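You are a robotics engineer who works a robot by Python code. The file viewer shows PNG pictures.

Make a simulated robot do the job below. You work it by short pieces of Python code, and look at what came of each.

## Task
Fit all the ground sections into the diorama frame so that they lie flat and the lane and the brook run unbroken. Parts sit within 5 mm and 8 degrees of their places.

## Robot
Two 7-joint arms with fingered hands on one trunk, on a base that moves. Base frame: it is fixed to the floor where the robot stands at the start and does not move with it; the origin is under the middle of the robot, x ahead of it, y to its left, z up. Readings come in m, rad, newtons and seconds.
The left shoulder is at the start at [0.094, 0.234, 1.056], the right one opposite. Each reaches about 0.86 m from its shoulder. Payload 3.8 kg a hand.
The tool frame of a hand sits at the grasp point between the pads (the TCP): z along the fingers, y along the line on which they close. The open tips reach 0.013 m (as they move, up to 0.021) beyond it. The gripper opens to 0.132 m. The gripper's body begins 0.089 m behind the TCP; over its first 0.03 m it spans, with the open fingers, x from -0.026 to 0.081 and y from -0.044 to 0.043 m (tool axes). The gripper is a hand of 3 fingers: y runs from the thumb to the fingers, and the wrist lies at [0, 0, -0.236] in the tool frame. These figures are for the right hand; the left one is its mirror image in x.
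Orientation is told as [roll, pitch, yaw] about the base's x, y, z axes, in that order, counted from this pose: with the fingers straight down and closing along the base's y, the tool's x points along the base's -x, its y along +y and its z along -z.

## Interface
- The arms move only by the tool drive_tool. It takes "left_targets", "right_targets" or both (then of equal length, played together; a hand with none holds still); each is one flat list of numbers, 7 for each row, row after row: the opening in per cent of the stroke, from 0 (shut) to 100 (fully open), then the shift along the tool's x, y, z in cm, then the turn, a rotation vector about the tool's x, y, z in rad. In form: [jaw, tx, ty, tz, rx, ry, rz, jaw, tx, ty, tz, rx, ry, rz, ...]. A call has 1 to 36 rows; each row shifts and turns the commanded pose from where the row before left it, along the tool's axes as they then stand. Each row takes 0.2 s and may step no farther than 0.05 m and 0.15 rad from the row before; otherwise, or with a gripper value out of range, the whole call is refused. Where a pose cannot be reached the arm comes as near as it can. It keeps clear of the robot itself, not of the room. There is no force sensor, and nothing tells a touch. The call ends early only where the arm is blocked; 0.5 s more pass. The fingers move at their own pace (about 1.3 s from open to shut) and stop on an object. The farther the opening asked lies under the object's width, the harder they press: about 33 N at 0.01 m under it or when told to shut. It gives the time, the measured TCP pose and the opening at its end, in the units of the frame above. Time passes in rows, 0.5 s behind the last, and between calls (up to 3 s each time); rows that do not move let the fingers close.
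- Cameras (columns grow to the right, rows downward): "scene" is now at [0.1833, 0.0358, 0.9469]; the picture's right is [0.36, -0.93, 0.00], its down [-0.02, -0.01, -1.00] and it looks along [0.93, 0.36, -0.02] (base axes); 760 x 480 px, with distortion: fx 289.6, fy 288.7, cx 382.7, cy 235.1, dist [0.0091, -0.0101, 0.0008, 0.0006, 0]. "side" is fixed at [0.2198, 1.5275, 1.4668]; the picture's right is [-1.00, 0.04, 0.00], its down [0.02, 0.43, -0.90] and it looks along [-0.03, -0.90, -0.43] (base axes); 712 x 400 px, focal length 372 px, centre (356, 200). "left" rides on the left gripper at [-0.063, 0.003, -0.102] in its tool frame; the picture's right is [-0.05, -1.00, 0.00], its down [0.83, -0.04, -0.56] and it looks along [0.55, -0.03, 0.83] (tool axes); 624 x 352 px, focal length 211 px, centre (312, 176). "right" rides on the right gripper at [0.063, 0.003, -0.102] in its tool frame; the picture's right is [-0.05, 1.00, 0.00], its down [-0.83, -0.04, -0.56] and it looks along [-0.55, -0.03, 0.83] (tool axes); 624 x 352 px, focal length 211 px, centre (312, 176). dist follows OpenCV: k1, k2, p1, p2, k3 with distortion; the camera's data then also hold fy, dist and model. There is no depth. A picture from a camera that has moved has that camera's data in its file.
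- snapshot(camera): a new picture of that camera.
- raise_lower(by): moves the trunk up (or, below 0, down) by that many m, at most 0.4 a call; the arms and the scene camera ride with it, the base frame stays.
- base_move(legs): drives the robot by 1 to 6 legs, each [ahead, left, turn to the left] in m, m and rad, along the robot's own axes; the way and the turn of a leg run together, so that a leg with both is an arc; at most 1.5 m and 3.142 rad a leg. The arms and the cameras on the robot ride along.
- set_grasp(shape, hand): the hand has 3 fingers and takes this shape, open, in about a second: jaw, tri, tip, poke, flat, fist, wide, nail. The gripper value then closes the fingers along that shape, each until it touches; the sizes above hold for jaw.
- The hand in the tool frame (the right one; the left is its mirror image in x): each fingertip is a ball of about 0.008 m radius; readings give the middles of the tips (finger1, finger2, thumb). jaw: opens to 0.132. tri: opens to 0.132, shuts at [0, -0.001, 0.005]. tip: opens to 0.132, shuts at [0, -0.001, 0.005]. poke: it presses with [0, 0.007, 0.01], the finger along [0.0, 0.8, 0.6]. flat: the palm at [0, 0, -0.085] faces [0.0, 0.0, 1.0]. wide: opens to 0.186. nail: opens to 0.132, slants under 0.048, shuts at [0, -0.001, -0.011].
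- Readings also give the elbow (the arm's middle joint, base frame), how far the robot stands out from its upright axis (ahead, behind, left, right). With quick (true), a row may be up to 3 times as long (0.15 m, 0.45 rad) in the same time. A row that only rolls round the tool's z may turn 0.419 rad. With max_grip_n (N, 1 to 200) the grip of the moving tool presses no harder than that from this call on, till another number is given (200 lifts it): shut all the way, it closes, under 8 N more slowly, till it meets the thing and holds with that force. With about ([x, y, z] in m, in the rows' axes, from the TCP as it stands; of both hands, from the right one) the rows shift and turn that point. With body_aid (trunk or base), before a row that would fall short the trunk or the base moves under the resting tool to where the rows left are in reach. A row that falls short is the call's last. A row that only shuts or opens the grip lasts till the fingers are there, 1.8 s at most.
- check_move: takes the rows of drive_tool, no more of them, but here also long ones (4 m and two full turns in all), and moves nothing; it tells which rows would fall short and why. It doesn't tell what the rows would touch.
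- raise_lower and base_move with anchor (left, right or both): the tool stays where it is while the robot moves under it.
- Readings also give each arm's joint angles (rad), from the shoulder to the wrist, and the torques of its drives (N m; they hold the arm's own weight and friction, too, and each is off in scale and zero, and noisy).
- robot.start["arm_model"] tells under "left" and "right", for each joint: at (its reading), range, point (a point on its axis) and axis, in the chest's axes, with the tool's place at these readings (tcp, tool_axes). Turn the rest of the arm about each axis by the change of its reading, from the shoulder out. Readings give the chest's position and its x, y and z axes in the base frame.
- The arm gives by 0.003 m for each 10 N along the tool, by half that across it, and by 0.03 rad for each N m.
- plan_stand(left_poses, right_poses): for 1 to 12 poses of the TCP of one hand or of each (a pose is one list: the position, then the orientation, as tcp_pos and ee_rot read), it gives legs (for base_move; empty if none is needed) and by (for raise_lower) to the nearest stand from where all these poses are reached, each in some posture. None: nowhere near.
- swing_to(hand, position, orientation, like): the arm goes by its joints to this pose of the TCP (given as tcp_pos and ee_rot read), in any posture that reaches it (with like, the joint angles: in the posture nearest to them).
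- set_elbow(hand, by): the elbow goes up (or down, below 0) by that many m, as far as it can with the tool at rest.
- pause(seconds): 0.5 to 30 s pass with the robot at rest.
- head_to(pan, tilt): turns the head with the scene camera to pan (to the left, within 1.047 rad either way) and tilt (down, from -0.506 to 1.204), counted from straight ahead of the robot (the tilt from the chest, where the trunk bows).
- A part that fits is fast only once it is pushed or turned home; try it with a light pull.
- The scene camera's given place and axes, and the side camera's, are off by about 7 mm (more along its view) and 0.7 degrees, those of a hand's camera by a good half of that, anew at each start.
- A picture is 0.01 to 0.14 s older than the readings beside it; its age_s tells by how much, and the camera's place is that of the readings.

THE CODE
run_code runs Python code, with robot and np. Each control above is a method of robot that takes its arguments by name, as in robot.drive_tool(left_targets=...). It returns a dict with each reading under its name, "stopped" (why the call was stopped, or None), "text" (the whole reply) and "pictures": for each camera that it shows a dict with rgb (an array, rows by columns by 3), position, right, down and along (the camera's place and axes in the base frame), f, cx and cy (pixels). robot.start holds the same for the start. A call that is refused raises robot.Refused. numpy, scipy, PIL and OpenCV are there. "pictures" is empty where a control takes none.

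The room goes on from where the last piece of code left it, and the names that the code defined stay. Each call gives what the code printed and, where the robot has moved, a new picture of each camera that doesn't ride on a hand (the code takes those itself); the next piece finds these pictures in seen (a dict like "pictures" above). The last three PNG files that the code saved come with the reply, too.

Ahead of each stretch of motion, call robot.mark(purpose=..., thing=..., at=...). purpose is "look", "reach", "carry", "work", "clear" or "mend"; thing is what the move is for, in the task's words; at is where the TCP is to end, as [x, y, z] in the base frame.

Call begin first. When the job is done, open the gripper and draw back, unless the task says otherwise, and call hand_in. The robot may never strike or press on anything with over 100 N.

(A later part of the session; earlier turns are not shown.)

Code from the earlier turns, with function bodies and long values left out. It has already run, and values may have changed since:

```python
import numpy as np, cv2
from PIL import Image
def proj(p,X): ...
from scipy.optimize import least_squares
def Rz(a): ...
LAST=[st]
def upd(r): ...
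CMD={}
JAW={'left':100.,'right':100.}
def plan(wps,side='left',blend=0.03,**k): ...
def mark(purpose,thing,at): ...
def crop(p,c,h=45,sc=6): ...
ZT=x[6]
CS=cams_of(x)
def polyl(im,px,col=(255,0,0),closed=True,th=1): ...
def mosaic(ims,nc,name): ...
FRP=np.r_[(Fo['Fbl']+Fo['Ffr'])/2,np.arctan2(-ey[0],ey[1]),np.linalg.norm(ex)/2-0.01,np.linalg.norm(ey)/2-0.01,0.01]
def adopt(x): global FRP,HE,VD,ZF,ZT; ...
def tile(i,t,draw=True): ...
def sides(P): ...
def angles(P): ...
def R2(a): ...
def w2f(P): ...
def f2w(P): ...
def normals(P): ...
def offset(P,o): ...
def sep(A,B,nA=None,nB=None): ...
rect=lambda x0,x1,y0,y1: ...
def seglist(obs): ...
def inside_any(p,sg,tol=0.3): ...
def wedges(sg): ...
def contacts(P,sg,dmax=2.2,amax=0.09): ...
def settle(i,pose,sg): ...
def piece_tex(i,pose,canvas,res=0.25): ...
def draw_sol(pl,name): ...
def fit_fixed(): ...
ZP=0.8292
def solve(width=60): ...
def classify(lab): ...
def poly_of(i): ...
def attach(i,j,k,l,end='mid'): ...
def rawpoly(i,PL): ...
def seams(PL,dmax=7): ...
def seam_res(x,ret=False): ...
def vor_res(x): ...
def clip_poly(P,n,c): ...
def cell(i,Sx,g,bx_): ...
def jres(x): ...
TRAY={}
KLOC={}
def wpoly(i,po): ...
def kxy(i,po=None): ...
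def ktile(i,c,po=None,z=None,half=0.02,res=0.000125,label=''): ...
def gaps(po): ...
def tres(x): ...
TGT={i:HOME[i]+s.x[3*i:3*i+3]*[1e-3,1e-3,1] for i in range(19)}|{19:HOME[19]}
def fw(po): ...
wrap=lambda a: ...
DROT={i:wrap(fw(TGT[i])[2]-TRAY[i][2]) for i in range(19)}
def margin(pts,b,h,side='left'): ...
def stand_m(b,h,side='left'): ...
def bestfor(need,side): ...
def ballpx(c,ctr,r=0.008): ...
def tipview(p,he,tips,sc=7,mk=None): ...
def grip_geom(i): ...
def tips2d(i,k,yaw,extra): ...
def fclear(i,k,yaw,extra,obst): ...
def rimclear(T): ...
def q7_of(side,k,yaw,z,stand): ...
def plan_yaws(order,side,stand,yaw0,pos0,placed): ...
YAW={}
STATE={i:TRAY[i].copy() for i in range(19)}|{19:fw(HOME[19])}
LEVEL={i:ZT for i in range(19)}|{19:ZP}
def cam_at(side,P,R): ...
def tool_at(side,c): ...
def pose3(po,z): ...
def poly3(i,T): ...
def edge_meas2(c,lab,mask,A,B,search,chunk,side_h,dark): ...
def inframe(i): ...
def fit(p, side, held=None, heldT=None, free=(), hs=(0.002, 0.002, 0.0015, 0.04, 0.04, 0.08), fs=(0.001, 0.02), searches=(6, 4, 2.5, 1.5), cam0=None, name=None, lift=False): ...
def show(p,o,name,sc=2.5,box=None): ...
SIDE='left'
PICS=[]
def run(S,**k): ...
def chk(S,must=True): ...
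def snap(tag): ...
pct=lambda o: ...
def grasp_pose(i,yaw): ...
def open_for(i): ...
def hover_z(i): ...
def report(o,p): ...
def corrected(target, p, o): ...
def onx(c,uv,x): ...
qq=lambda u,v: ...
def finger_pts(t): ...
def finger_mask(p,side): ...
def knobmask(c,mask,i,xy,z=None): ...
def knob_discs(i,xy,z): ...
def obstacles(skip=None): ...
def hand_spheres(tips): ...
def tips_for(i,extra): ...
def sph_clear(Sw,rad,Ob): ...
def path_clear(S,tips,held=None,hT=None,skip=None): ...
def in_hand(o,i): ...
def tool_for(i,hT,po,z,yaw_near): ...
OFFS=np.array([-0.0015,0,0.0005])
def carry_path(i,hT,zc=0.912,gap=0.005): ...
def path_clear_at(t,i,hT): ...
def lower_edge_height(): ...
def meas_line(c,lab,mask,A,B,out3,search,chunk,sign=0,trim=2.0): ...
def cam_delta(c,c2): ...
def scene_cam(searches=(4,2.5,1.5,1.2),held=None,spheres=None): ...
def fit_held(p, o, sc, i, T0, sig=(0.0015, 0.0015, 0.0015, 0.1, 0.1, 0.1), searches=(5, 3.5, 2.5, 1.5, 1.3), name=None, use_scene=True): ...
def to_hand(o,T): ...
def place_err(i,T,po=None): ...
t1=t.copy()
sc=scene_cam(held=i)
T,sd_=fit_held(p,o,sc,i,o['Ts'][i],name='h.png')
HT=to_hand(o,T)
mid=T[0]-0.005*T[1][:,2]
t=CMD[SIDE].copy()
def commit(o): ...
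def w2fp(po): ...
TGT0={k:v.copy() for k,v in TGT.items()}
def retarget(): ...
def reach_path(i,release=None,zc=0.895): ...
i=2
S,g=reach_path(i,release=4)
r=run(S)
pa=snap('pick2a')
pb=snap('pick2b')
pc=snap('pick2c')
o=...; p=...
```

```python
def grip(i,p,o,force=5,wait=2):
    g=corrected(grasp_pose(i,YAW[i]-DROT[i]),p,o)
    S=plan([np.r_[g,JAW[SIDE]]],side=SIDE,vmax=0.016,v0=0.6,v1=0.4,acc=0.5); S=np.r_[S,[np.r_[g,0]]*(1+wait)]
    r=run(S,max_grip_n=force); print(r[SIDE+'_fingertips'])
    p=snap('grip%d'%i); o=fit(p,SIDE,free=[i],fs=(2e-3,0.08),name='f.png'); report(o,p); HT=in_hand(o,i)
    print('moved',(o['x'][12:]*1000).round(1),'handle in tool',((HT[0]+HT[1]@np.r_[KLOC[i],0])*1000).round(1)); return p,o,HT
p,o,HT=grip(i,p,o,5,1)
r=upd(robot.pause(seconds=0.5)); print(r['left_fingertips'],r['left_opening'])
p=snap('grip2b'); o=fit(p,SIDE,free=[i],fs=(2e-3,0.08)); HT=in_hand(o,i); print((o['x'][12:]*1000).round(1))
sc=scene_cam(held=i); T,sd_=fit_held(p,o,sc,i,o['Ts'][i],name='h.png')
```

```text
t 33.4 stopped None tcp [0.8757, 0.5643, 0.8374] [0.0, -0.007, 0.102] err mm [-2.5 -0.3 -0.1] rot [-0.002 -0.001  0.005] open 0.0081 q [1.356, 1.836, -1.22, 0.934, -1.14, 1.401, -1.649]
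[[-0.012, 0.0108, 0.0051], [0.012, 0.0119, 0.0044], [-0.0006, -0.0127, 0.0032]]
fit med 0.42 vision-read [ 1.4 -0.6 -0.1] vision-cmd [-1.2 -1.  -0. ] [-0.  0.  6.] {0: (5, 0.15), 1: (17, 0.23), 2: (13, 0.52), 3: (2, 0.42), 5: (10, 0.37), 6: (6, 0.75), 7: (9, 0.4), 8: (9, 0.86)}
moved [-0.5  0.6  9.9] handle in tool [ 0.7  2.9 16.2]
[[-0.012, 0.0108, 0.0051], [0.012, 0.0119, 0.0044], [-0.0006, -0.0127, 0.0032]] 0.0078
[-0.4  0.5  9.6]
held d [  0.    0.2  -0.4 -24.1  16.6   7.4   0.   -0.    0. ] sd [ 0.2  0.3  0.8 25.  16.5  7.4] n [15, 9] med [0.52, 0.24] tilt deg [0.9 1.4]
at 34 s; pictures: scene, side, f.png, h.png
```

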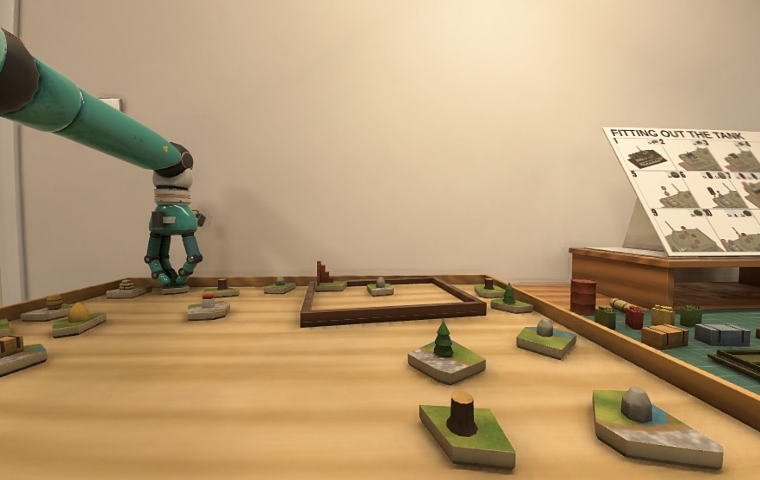

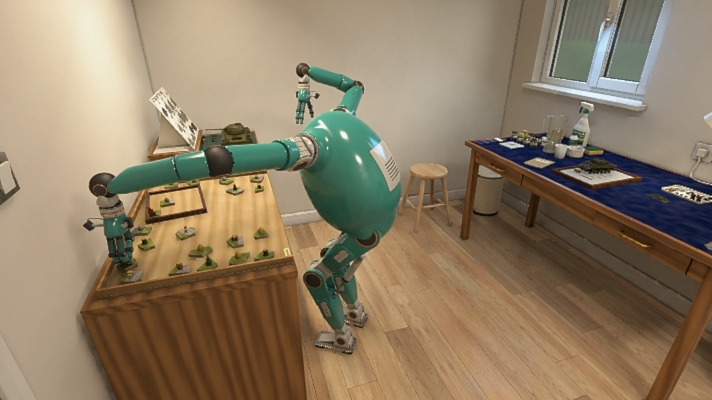

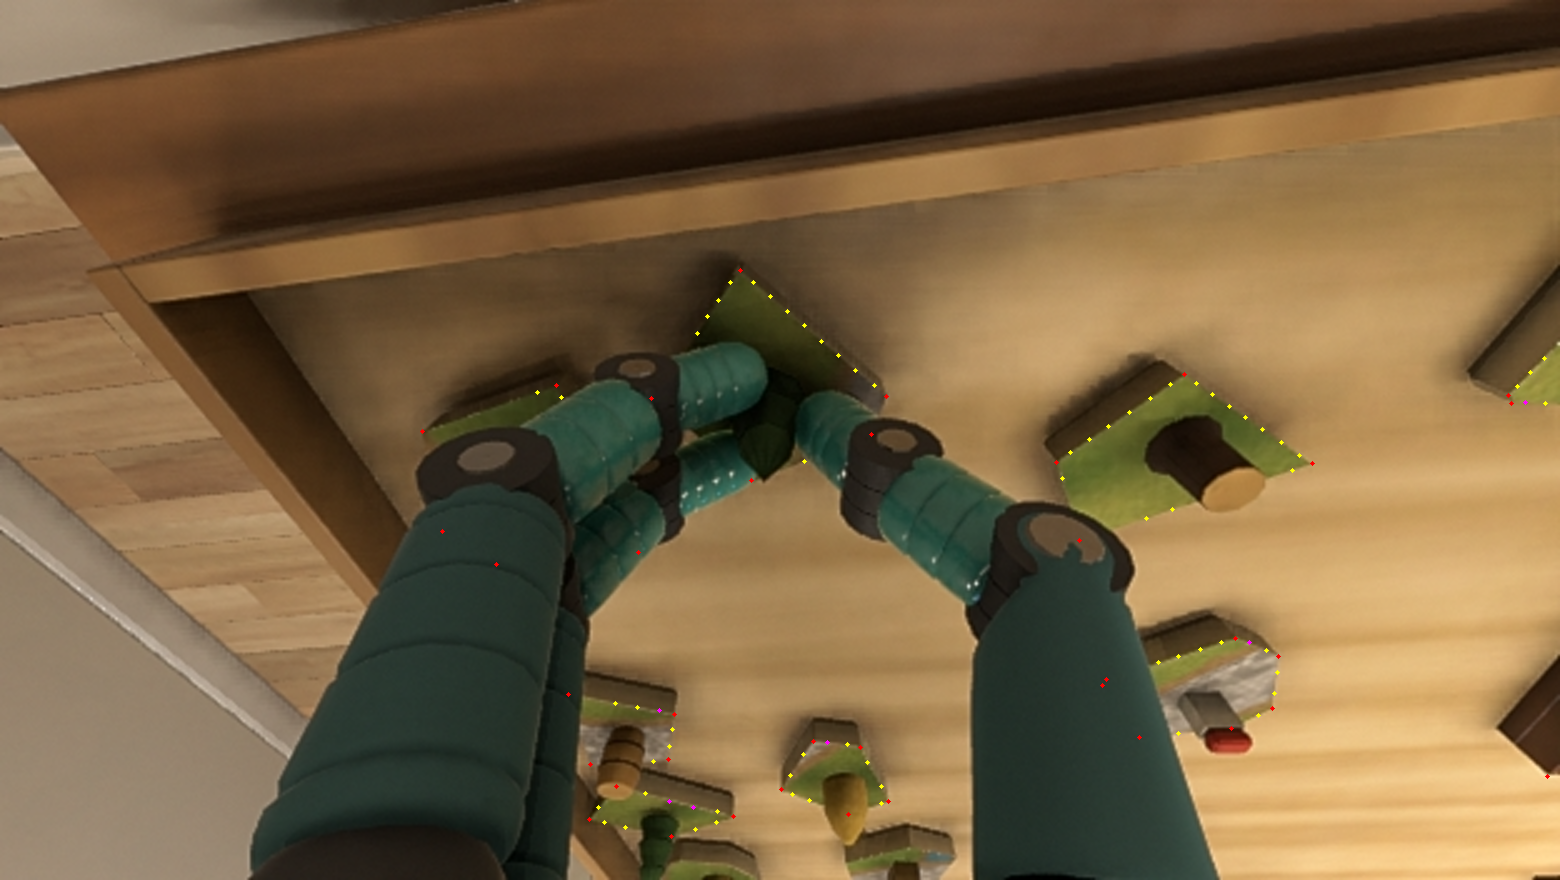

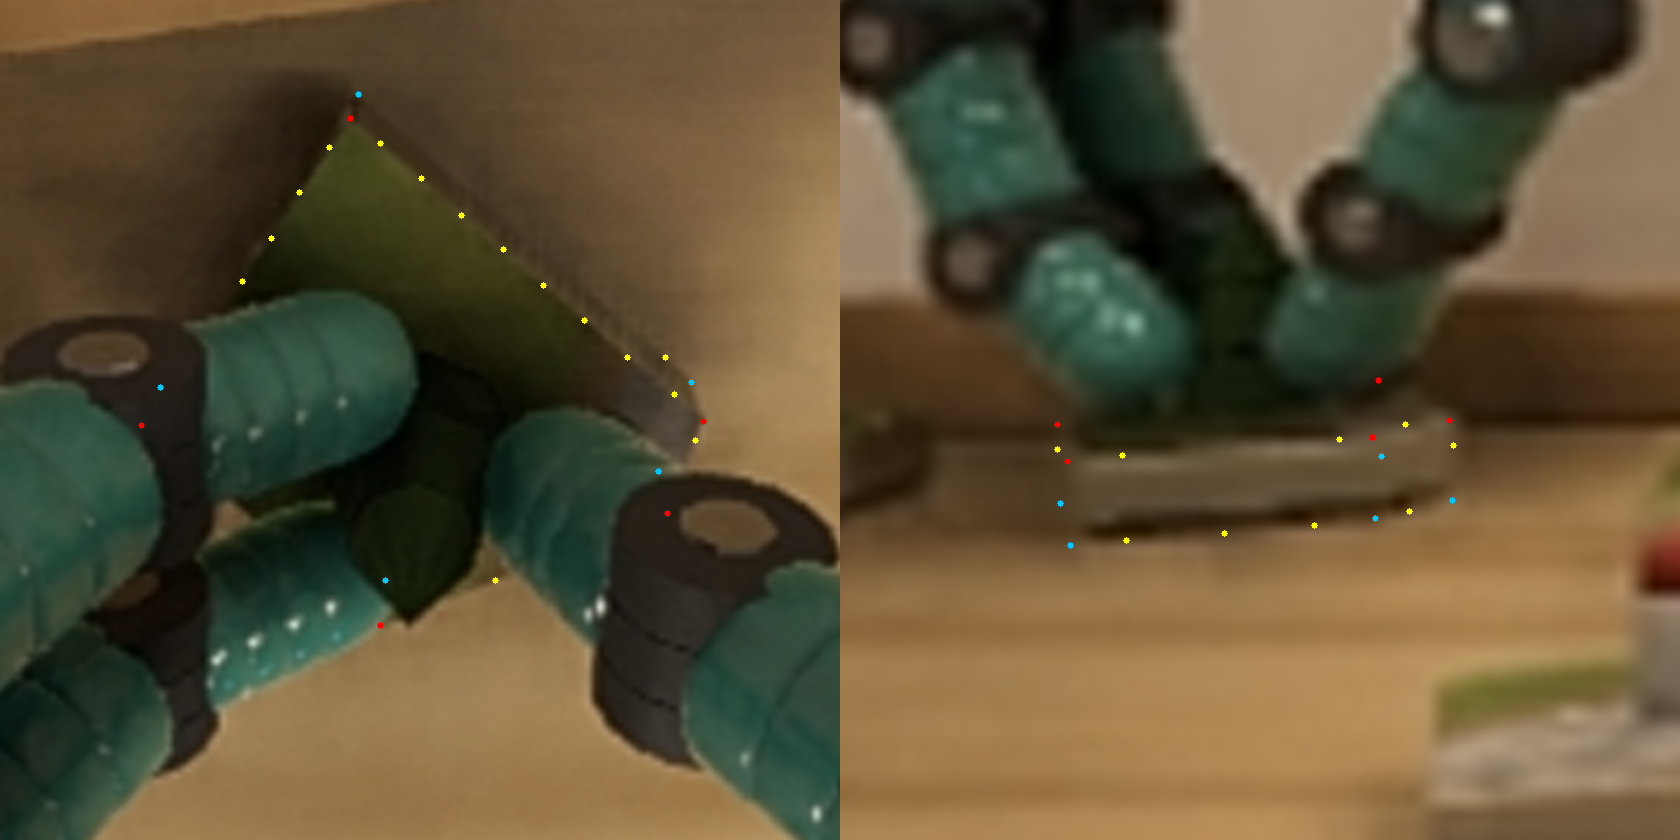

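```python
def fit_frame(p,held=None,heldT=None,free=None,name=None,fs=(0.4e-3,0.01),**k):
    keep=dict(STATE)
    for j in list(STATE):
        if not inframe(j) and j!=held: del STATE[j]
    try:
        if free is None: free=[j for j in STATE if j!=held and j!=19]
        return fit(p,SIDE,held=held,heldT=heldT,free=free,fs=fs,name=name,**k)
    finally: STATE.update(keep)
HS=(1.2e-3,1.2e-3,0.7e-3,0.04,0.04,0.05)
def look_held(i,HT,tag,sig=(1.2e-3,1.2e-3,0.8e-3,0.06,0.06,0.06),name='h.png'):
    p=snap(tag); o=fit_frame(p,i,HT,hs=HS,name='f.png'); report(o,p)
    sc=scene_cam(held=i); T0=(o['P']+o['R']@HT[0],o['R']@HT[1])
    T,sd_=fit_held(p,o,sc,i,T0,sig=sig,name=name); print(place_err(i,T)); return p,o,T,to_hand(o,T)
def carry(i,HT):
    S,t=carry_path(i,HT); chk(S); mark('carry','ground section',t-[0,0,0.017,0,0,0]); r=run(S); print(r[SIDE+'_fingertips'])
    return look_held(i,HT,'hover%d'%i)
OFFS=np.array([-0.0015,-0.0003,0.0])
p,o,T,HT=carry(i,HT)
```

```text
carry rows 14 z 0.912 clear 23.6 9.8
t 37.2 stopped None tcp [0.9087, 0.1844, 0.8634] [-0.004, -0.002, -0.432] err mm [-1.5 -1.   1.2] rot [-0.004  0.005 -0.004] open 0.0072 q [1.791, 1.405, -1.155, 1.433, -1.473, 1.607, -1.175]
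[[-0.012, 0.0108, 0.0051], [0.0119, 0.011, 0.0047], [-0.0006, -0.0127, 0.0032]]
fit med 0.26 vision-read [-0.1 -0.8 -0.6] vision-cmd [-1.7 -1.7  0.1] [-3.  7. -4.] {4: (24, 0.42), 19: (11, 0.27), 2: (14, 0.48), 'fo': (31, 0.1), 'fi': (29, 0.27)}
held d [  0.2  -0.   -0.3 -10.9   3.    7.6  -0.    0.   -0. ] sd [ 0.2  0.2  0.6 13.4 17.3  5.8] n [21, 8] med [0.47, 0.52] tilt deg [0.5 0.8]
err mm [-0.84 -1.45] yaw 0.2 deg z 16.8 tilt [0.5 0.8]
at 37 s; pictures: scene, side, f.png, h.png
```

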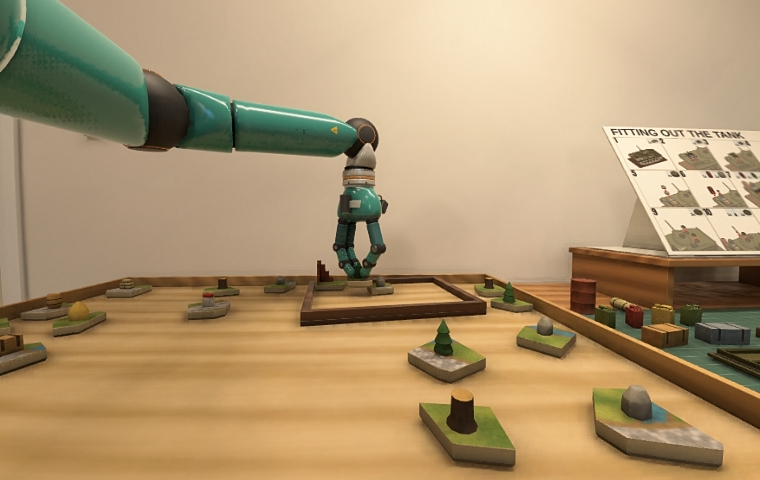

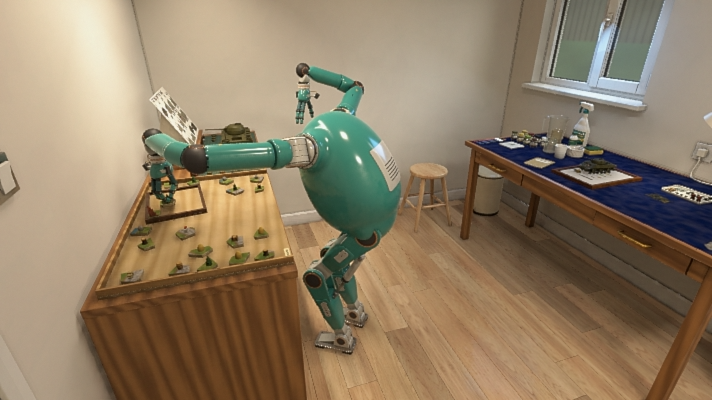

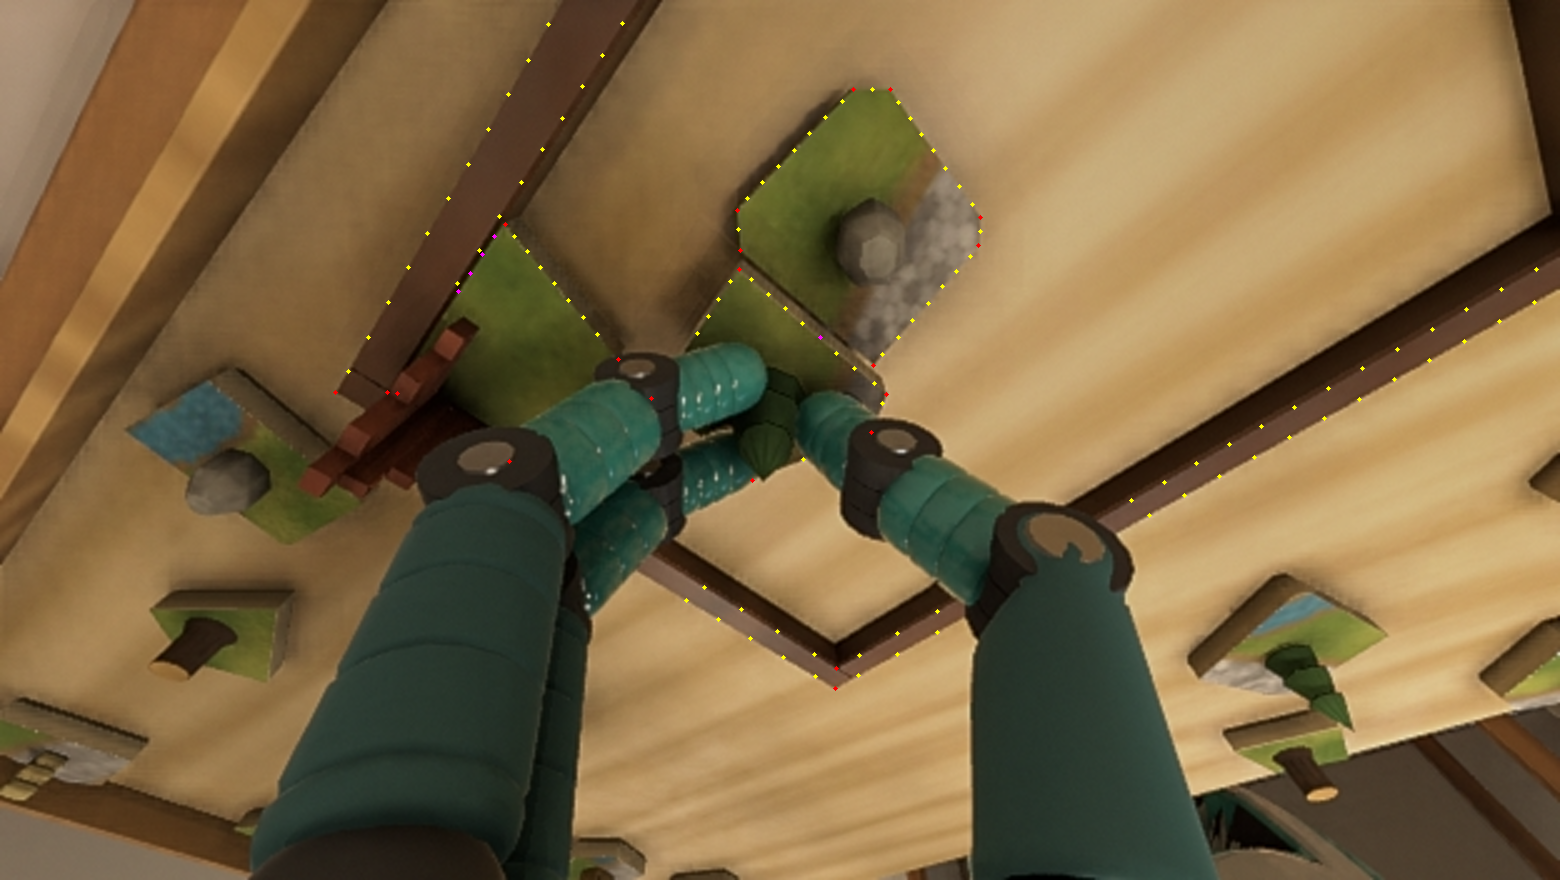

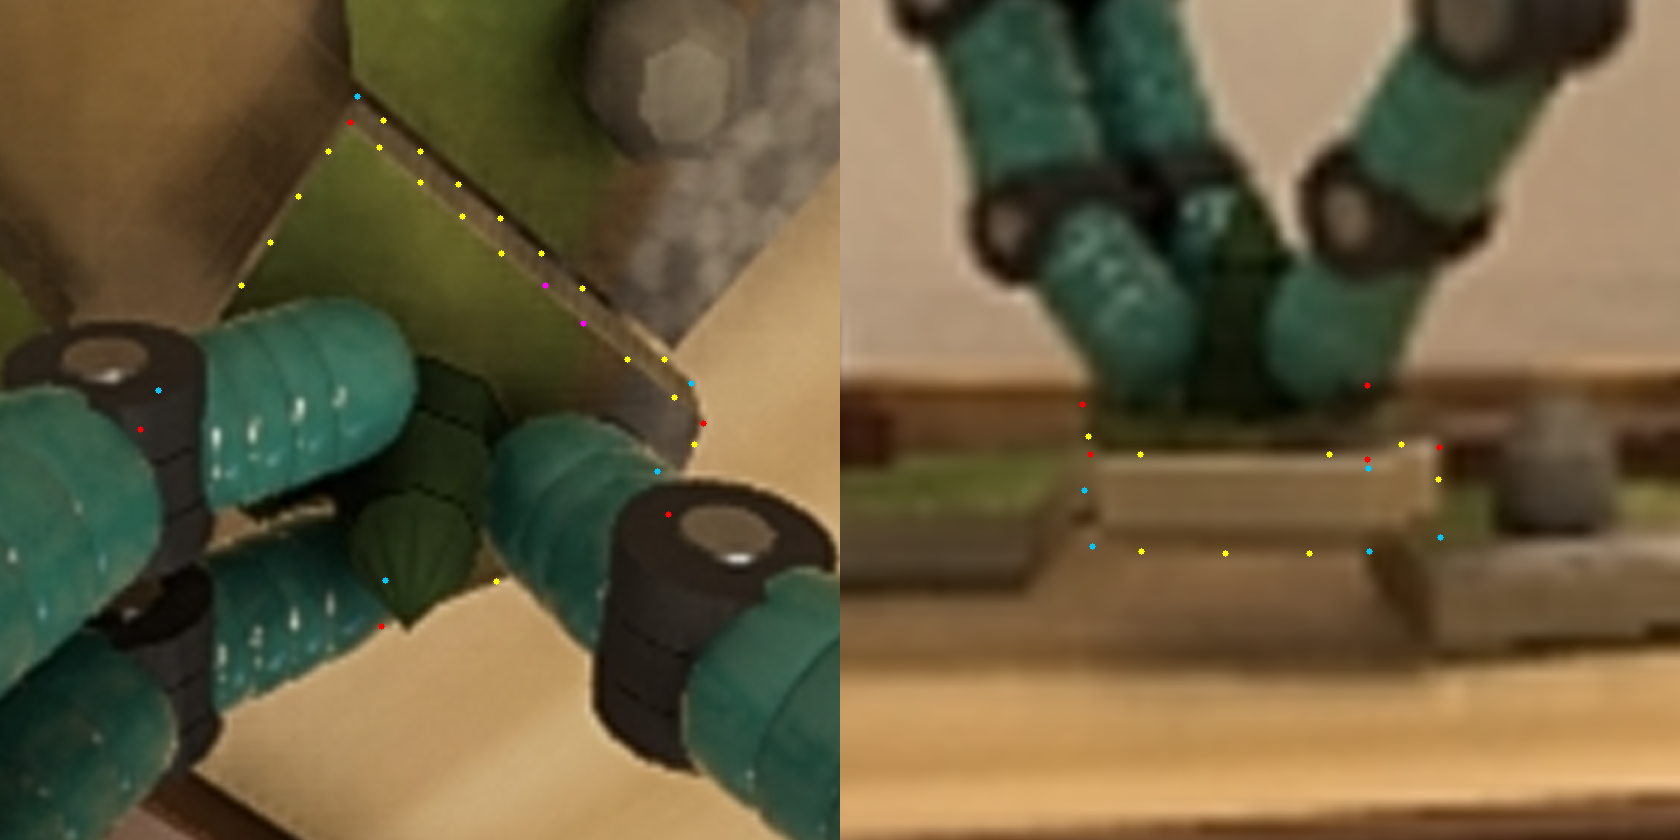

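```python
def lower(i,p,o,T,HT,z=0.0008,k=0.75,level=None):
    commit(o); retarget()
    tl=np.degrees(np.linalg.norm(T[1][:2,2])); level=(tl>1.8) if level is None else level
    if not level: # leave a small tilt alone
        yaw=np.arctan2(T[1][1,0],T[1][0,0]); mid=T[0]-0.005*T[1][:,2]; HT=to_hand(o,(mid+[0,0,0.005],Rz(yaw)))
    t=corrected(tool_for(i,HT,fw(TGT[i]),ZP+z,CMD[SIDE][5]),p,o); t[:2]+=(1-k)*((o['P']-p['cmd'][:3])-OFFS)[:2]
    t1=t.copy(); t1[2]=max(t[2]+0.0128-z,min(CMD[SIDE][2],t[2]+0.014))
    S=plan([np.r_[t1,0],np.r_[t,0]],side=SIDE,blend=0.002,vmax=0.006,wmax=0.07,v0=0.7,v1=0.5,acc=0.5)
    mark('carry','ground section',t); r=run(S); print(r[SIDE+'_fingertips'])
HTm=HT; lower(i,p,o,T,HT)
p,o,T,HT=look_held(i,HTm,'down%d'%i,sig=(0.7e-3,0.7e-3,0.5e-3,0.03,0.03,0.03))
```

```text
tightest seams [((13, 19), [0.7, 0.6]), ((4, 16), [0.7, 0.6]), ((11, 19), [0.9, 0.7]), ((0, -2), [0.7, 0.7])]
t 38.3 stopped None tcp [0.9093, 0.1866, 0.8469] [-0.006, -0.002, -0.43] err mm [-1.  -0.3  0.7] rot [-0.005  0.006  0.001] open 0.0072 q [1.759, 1.403, -1.159, 1.438, -1.482, 1.573, -1.176]
[[-0.012, 0.0108, 0.0051], [0.0119, 0.011, 0.0047], [-0.0006, -0.0127, 0.0032]]
fit med 0.30 vision-read [-0.7 -0.2 -0.3] vision-cmd [-1.3 -1.1 -0.1] [-3.  7. -0.] {4: (35, 0.41), 19: (11, 1.16), 2: (14, 0.13), 'fo': (33, 0.16), 'fi': (30, 0.32)}
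held d [ 0.6 -0.3 -0.1 71.3 35.7  5.5  0.1 -0.2  0. ] sd [ 0.2  0.2  0.4 13.2 13.3  4.9] n [21, 9] med [0.78, 0.81] tilt deg [ 2.6 -3.2]
err mm [0.74 0.88] yaw 0.6 deg z 0.5 tilt [ 2.6 -3.2]
at 38 s; pictures: scene, side, f.png, h.png
```

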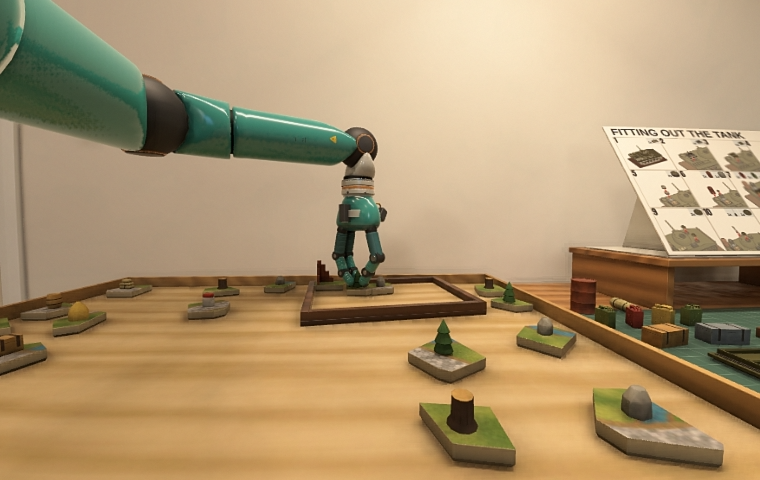

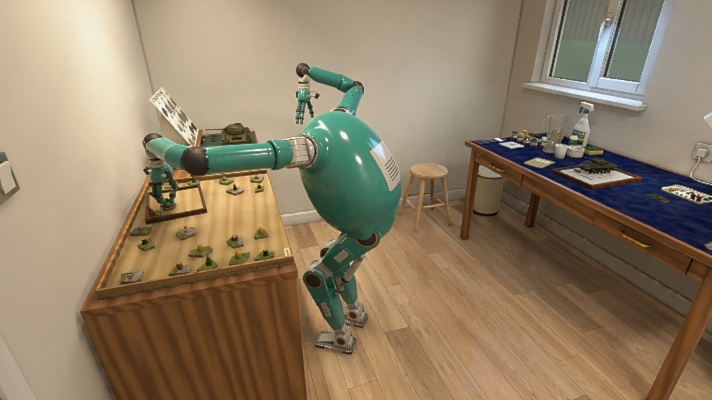

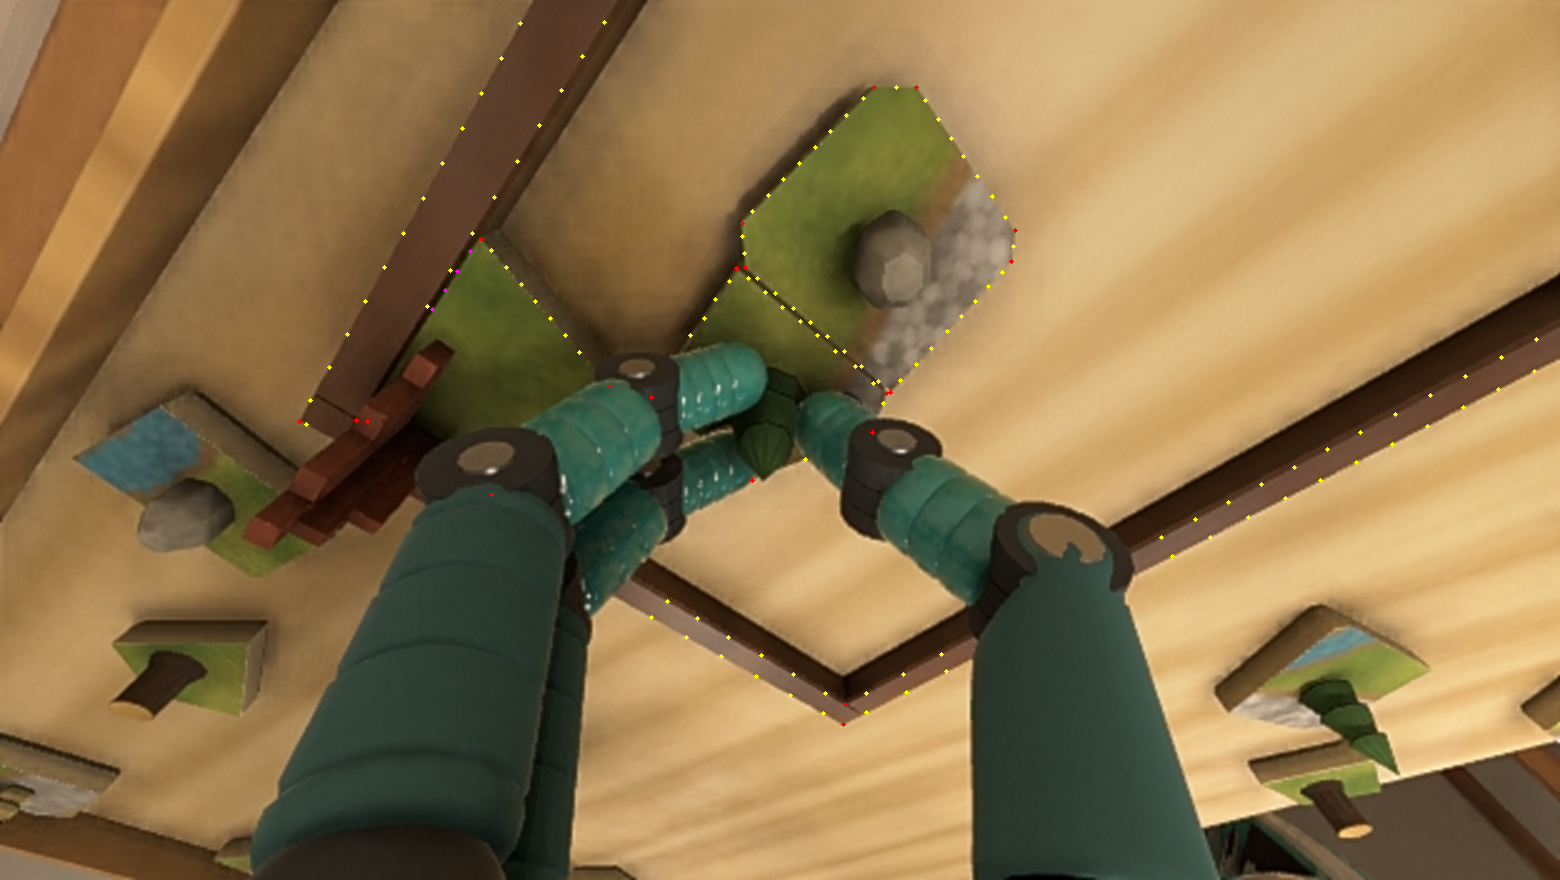

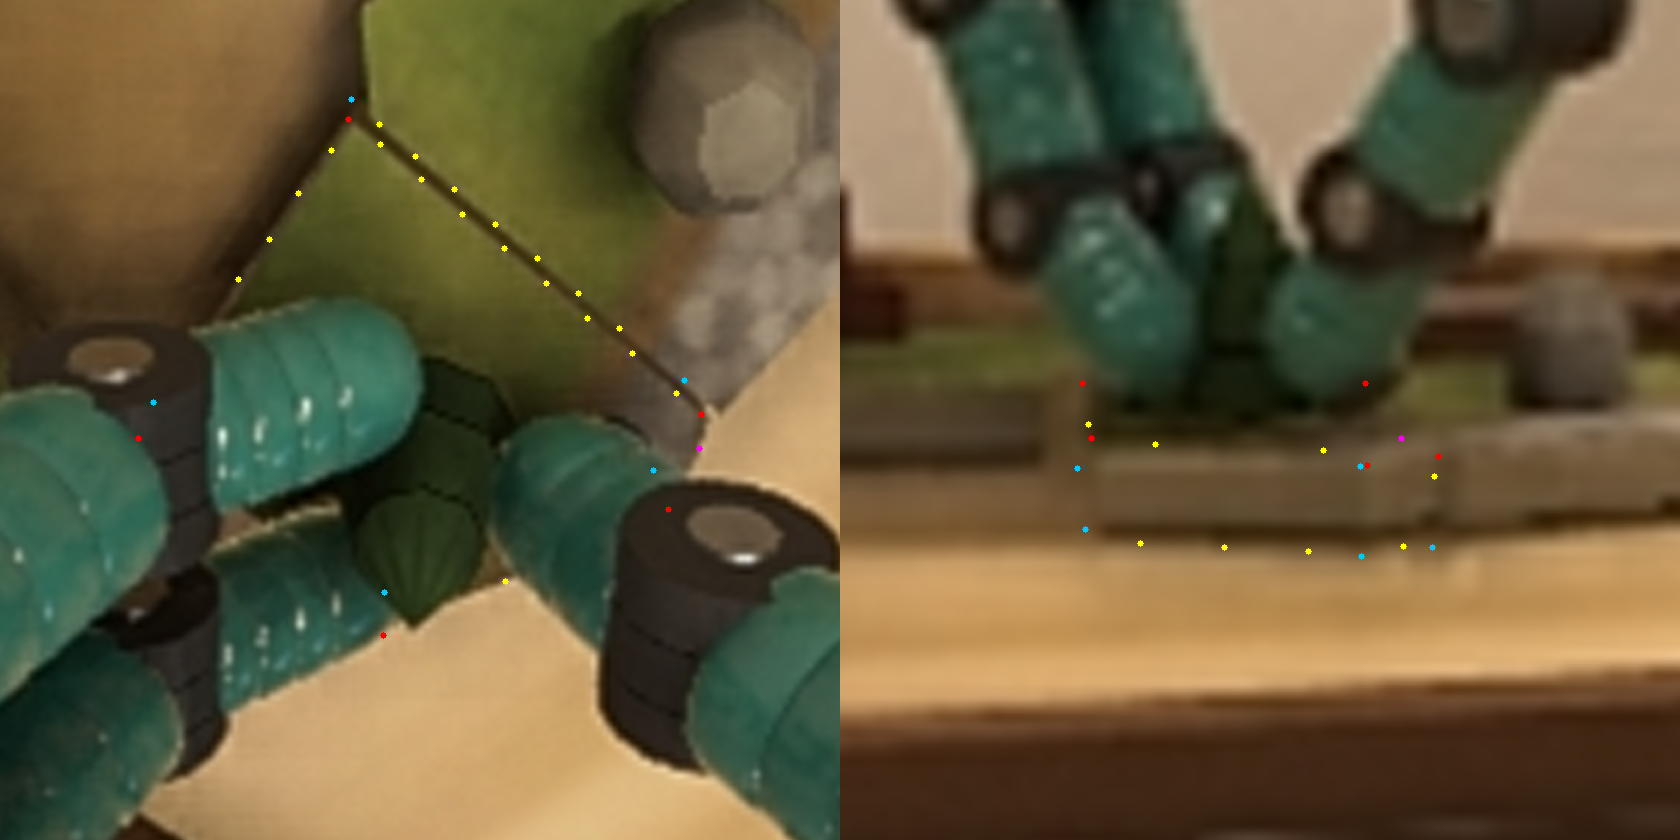

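```python
def look_down(i,HT,p=None):
    p=p or snap('down%d'%i); o=fit_frame(p,i,HT,hs=(0.5e-3,0.5e-3,0.3e-3,0.01,0.01,0.02),name='f.png',searches=(4,2.5,1.5)); report(o,p)
    print('in hand',(o['x'][6:12]*1e3).round(1),place_err(i,o['Ts'][i]),'others',{j:(o['x'][12+3*k:15+3*k]*1e3).round(1).tolist() for k,j in enumerate(o['free']) if np.abs(o['x'][12+3*k:14+3*k]).max()>1.5e-4})
    return p,o,o['Ts'][i]
def release(i,p,o,T,k=0.7,extra=0.0105,press=0.0004):
    commit(o); mid=T[0]-0.005*T[1][:,2]; e=fw(TGT[i])[:2]-mid[:2]; t=CMD[SIDE].copy()
    if np.linalg.norm(e)>0.0004: t[:2]+=k*e
    t[2]-=np.clip(T[0][2]-ZP+press,0,0.002); j=pct(LAST[0][SIDE+'_opening']+extra)
    mark('clear','ground section',t+[0,0,0.05,0,0,0])
    r=run(np.array([np.r_[t,0],np.r_[t,j]])); print(r[SIDE+'_fingertips'])
    yaw=np.arctan2(T[1][1,0],T[1][0,0]); STATE[i]=np.r_[mid[:2]+(t[:2]-p['cmd'][:2]),yaw]; LEVEL[i]=ZP
    p=snap('rel%d'%i); o=fit_frame(p,name='f.png',fs=(0.6e-3,0.015),searches=(4,2.5,1.5)); report(o,p); print('rest',place_err(i,o['Ts'][i])); commit(o); retarget(); return p,o
p,o,T=look_down(i,HTm,p)
p,o=release(i,p,o,T)
```

```text
fit med 0.31 vision-read [-0.7 -0.2 -0.3] vision-cmd [-1.3 -1.1 -0.1] [-3.  7. -0.] {4: (35, 0.41), 19: (11, 1.16), 2: (14, 0.15), 'fo': (33, 0.16), 'fi': (30, 0.32)}
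in hand [-0.1  0.1 -0.1  2.   4.4 -9.1] err mm [0.49 0.05] yaw 0.7 deg z 0.7 tilt [0.8 0.8] others {}
t 39.6 stopped None tcp [0.9103, 0.1862, 0.8462] [-0.006, -0.002, -0.43] err mm [ 0.3 -0.5  1.1] rot [-0.005  0.006  0.001] open 0.0158 q [1.758, 1.403, -1.159, 1.438, -1.482, 1.571, -1.176]
[[-0.0116, 0.0165, 0.0058], [0.0123, 0.0164, 0.0063], [0.0001, -0.0178, 0.004]]
fit med 0.29 vision-read [-0.5 -0.3 -0.6] vision-cmd [-1.1 -1.1  0.2] [-3.  7. -0.] {2: (12, 0.25), 4: (35, 0.36), 19: (10, 0.9), 'fo': (34, 0.21), 'fi': (30, 0.29)}
rest err mm [0.45 0.16] yaw 0.8 deg z 0.0 tilt [0. 0.]
tightest seams [((2, 11), [0.6, 0.9]), ((13, 19), [0.6, 0.6]), ((10, -2), [0.7, 0.7]), ((11, 18), [0.7, 0.9])]
at 40 s; pictures: scene, side, f.png
```

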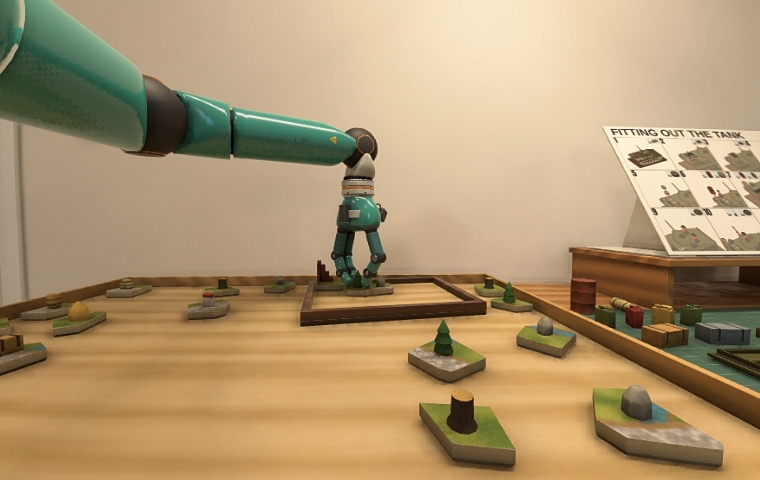

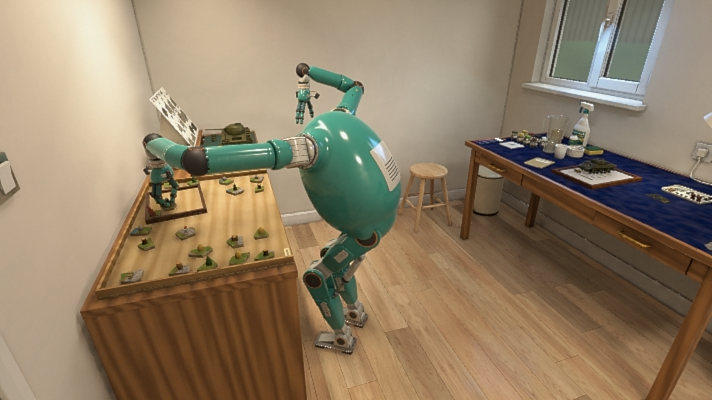

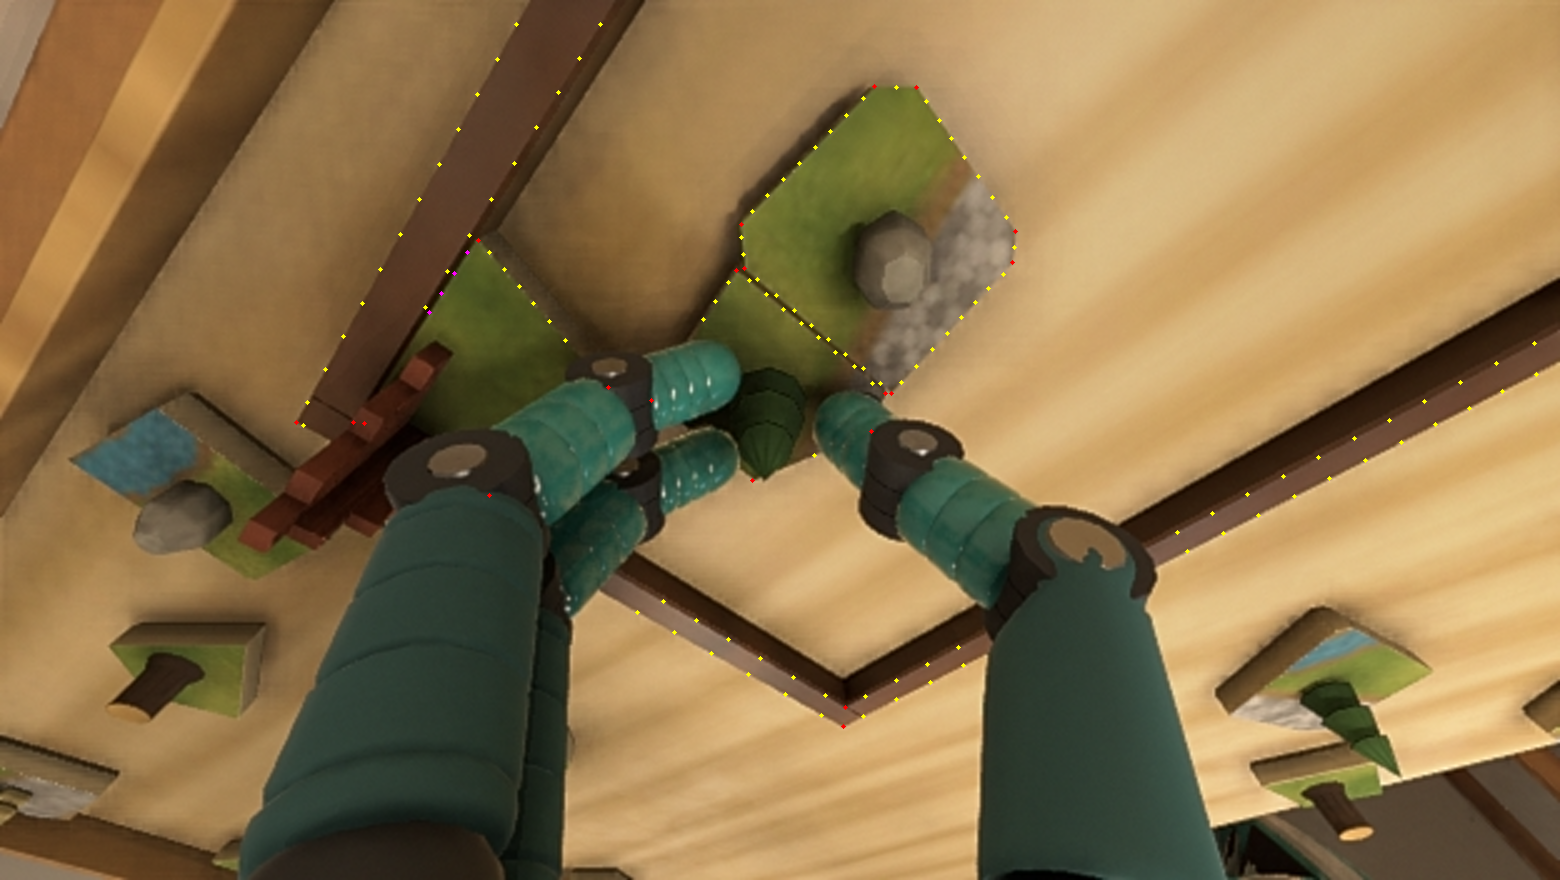

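```python
PN={p_['tag']:p_ for p_ in PICS}
keepS,keepL=dict(STATE),dict(LEVEL); STATE[4]=TRAY[4];LEVEL[4]=ZT;STATE[2]=TRAY[2];LEVEL[2]=ZT
ims=[]; C9=[]
for tag in('pick4','pick2c'):
    o9=fit(PN[tag],'left',free=[9],fs=(2e-3,0.05)); c=o9['cam']|{'rgb':PN[tag]['rgb']}; po=STATE[9]+o9['x'][12:15]; print(o9['x'][12:]*1e3,o9['sd'][12:]*1e3,o9['stats'].get(9)); C9.append(c)
STATE.update(keepS);LEVEL.update(keepL)
C9+=[CS['L1'],CS['S1']]
def boxview(c,k,ang,a,b,h,sc=10,hh=28):
    ctr=np.round(proj(c,np.r_[k,ZT+0.008])[0]); im=crop(c,ctr,hh,sc).copy(); B=k+np.array([[b,a],[-b,a],[-b,-a],[b,-a]])@R2(ang).T
    for z in(0,h): polyl(im,(proj(c,np.c_[B,np.full(4,ZT+z)])-ctr+hh)*sc,(255,0,0) if z==0 else (0,255,255))
    polyl(im,(proj(c,poly3(9,pose3(STATE[9],ZT)))-ctr+hh)*sc,(255,0,255))
    return im
mosaic([boxview(c,kxy(9,STATE[9]),STATE[9][2],0.011,0.009,0.018) for c in C9],2,'m1.png')
```

```text
[0.01032068 0.66072113 1.81287076] [0.12555901 0.14083322 6.91919409] (16, 0.32)
[-0.12248967  0.25004119  9.18344968] [ 0.49757925  0.31717523 30.37311915] (7, 0.24)
at 40 s; pictures: m1.png
```

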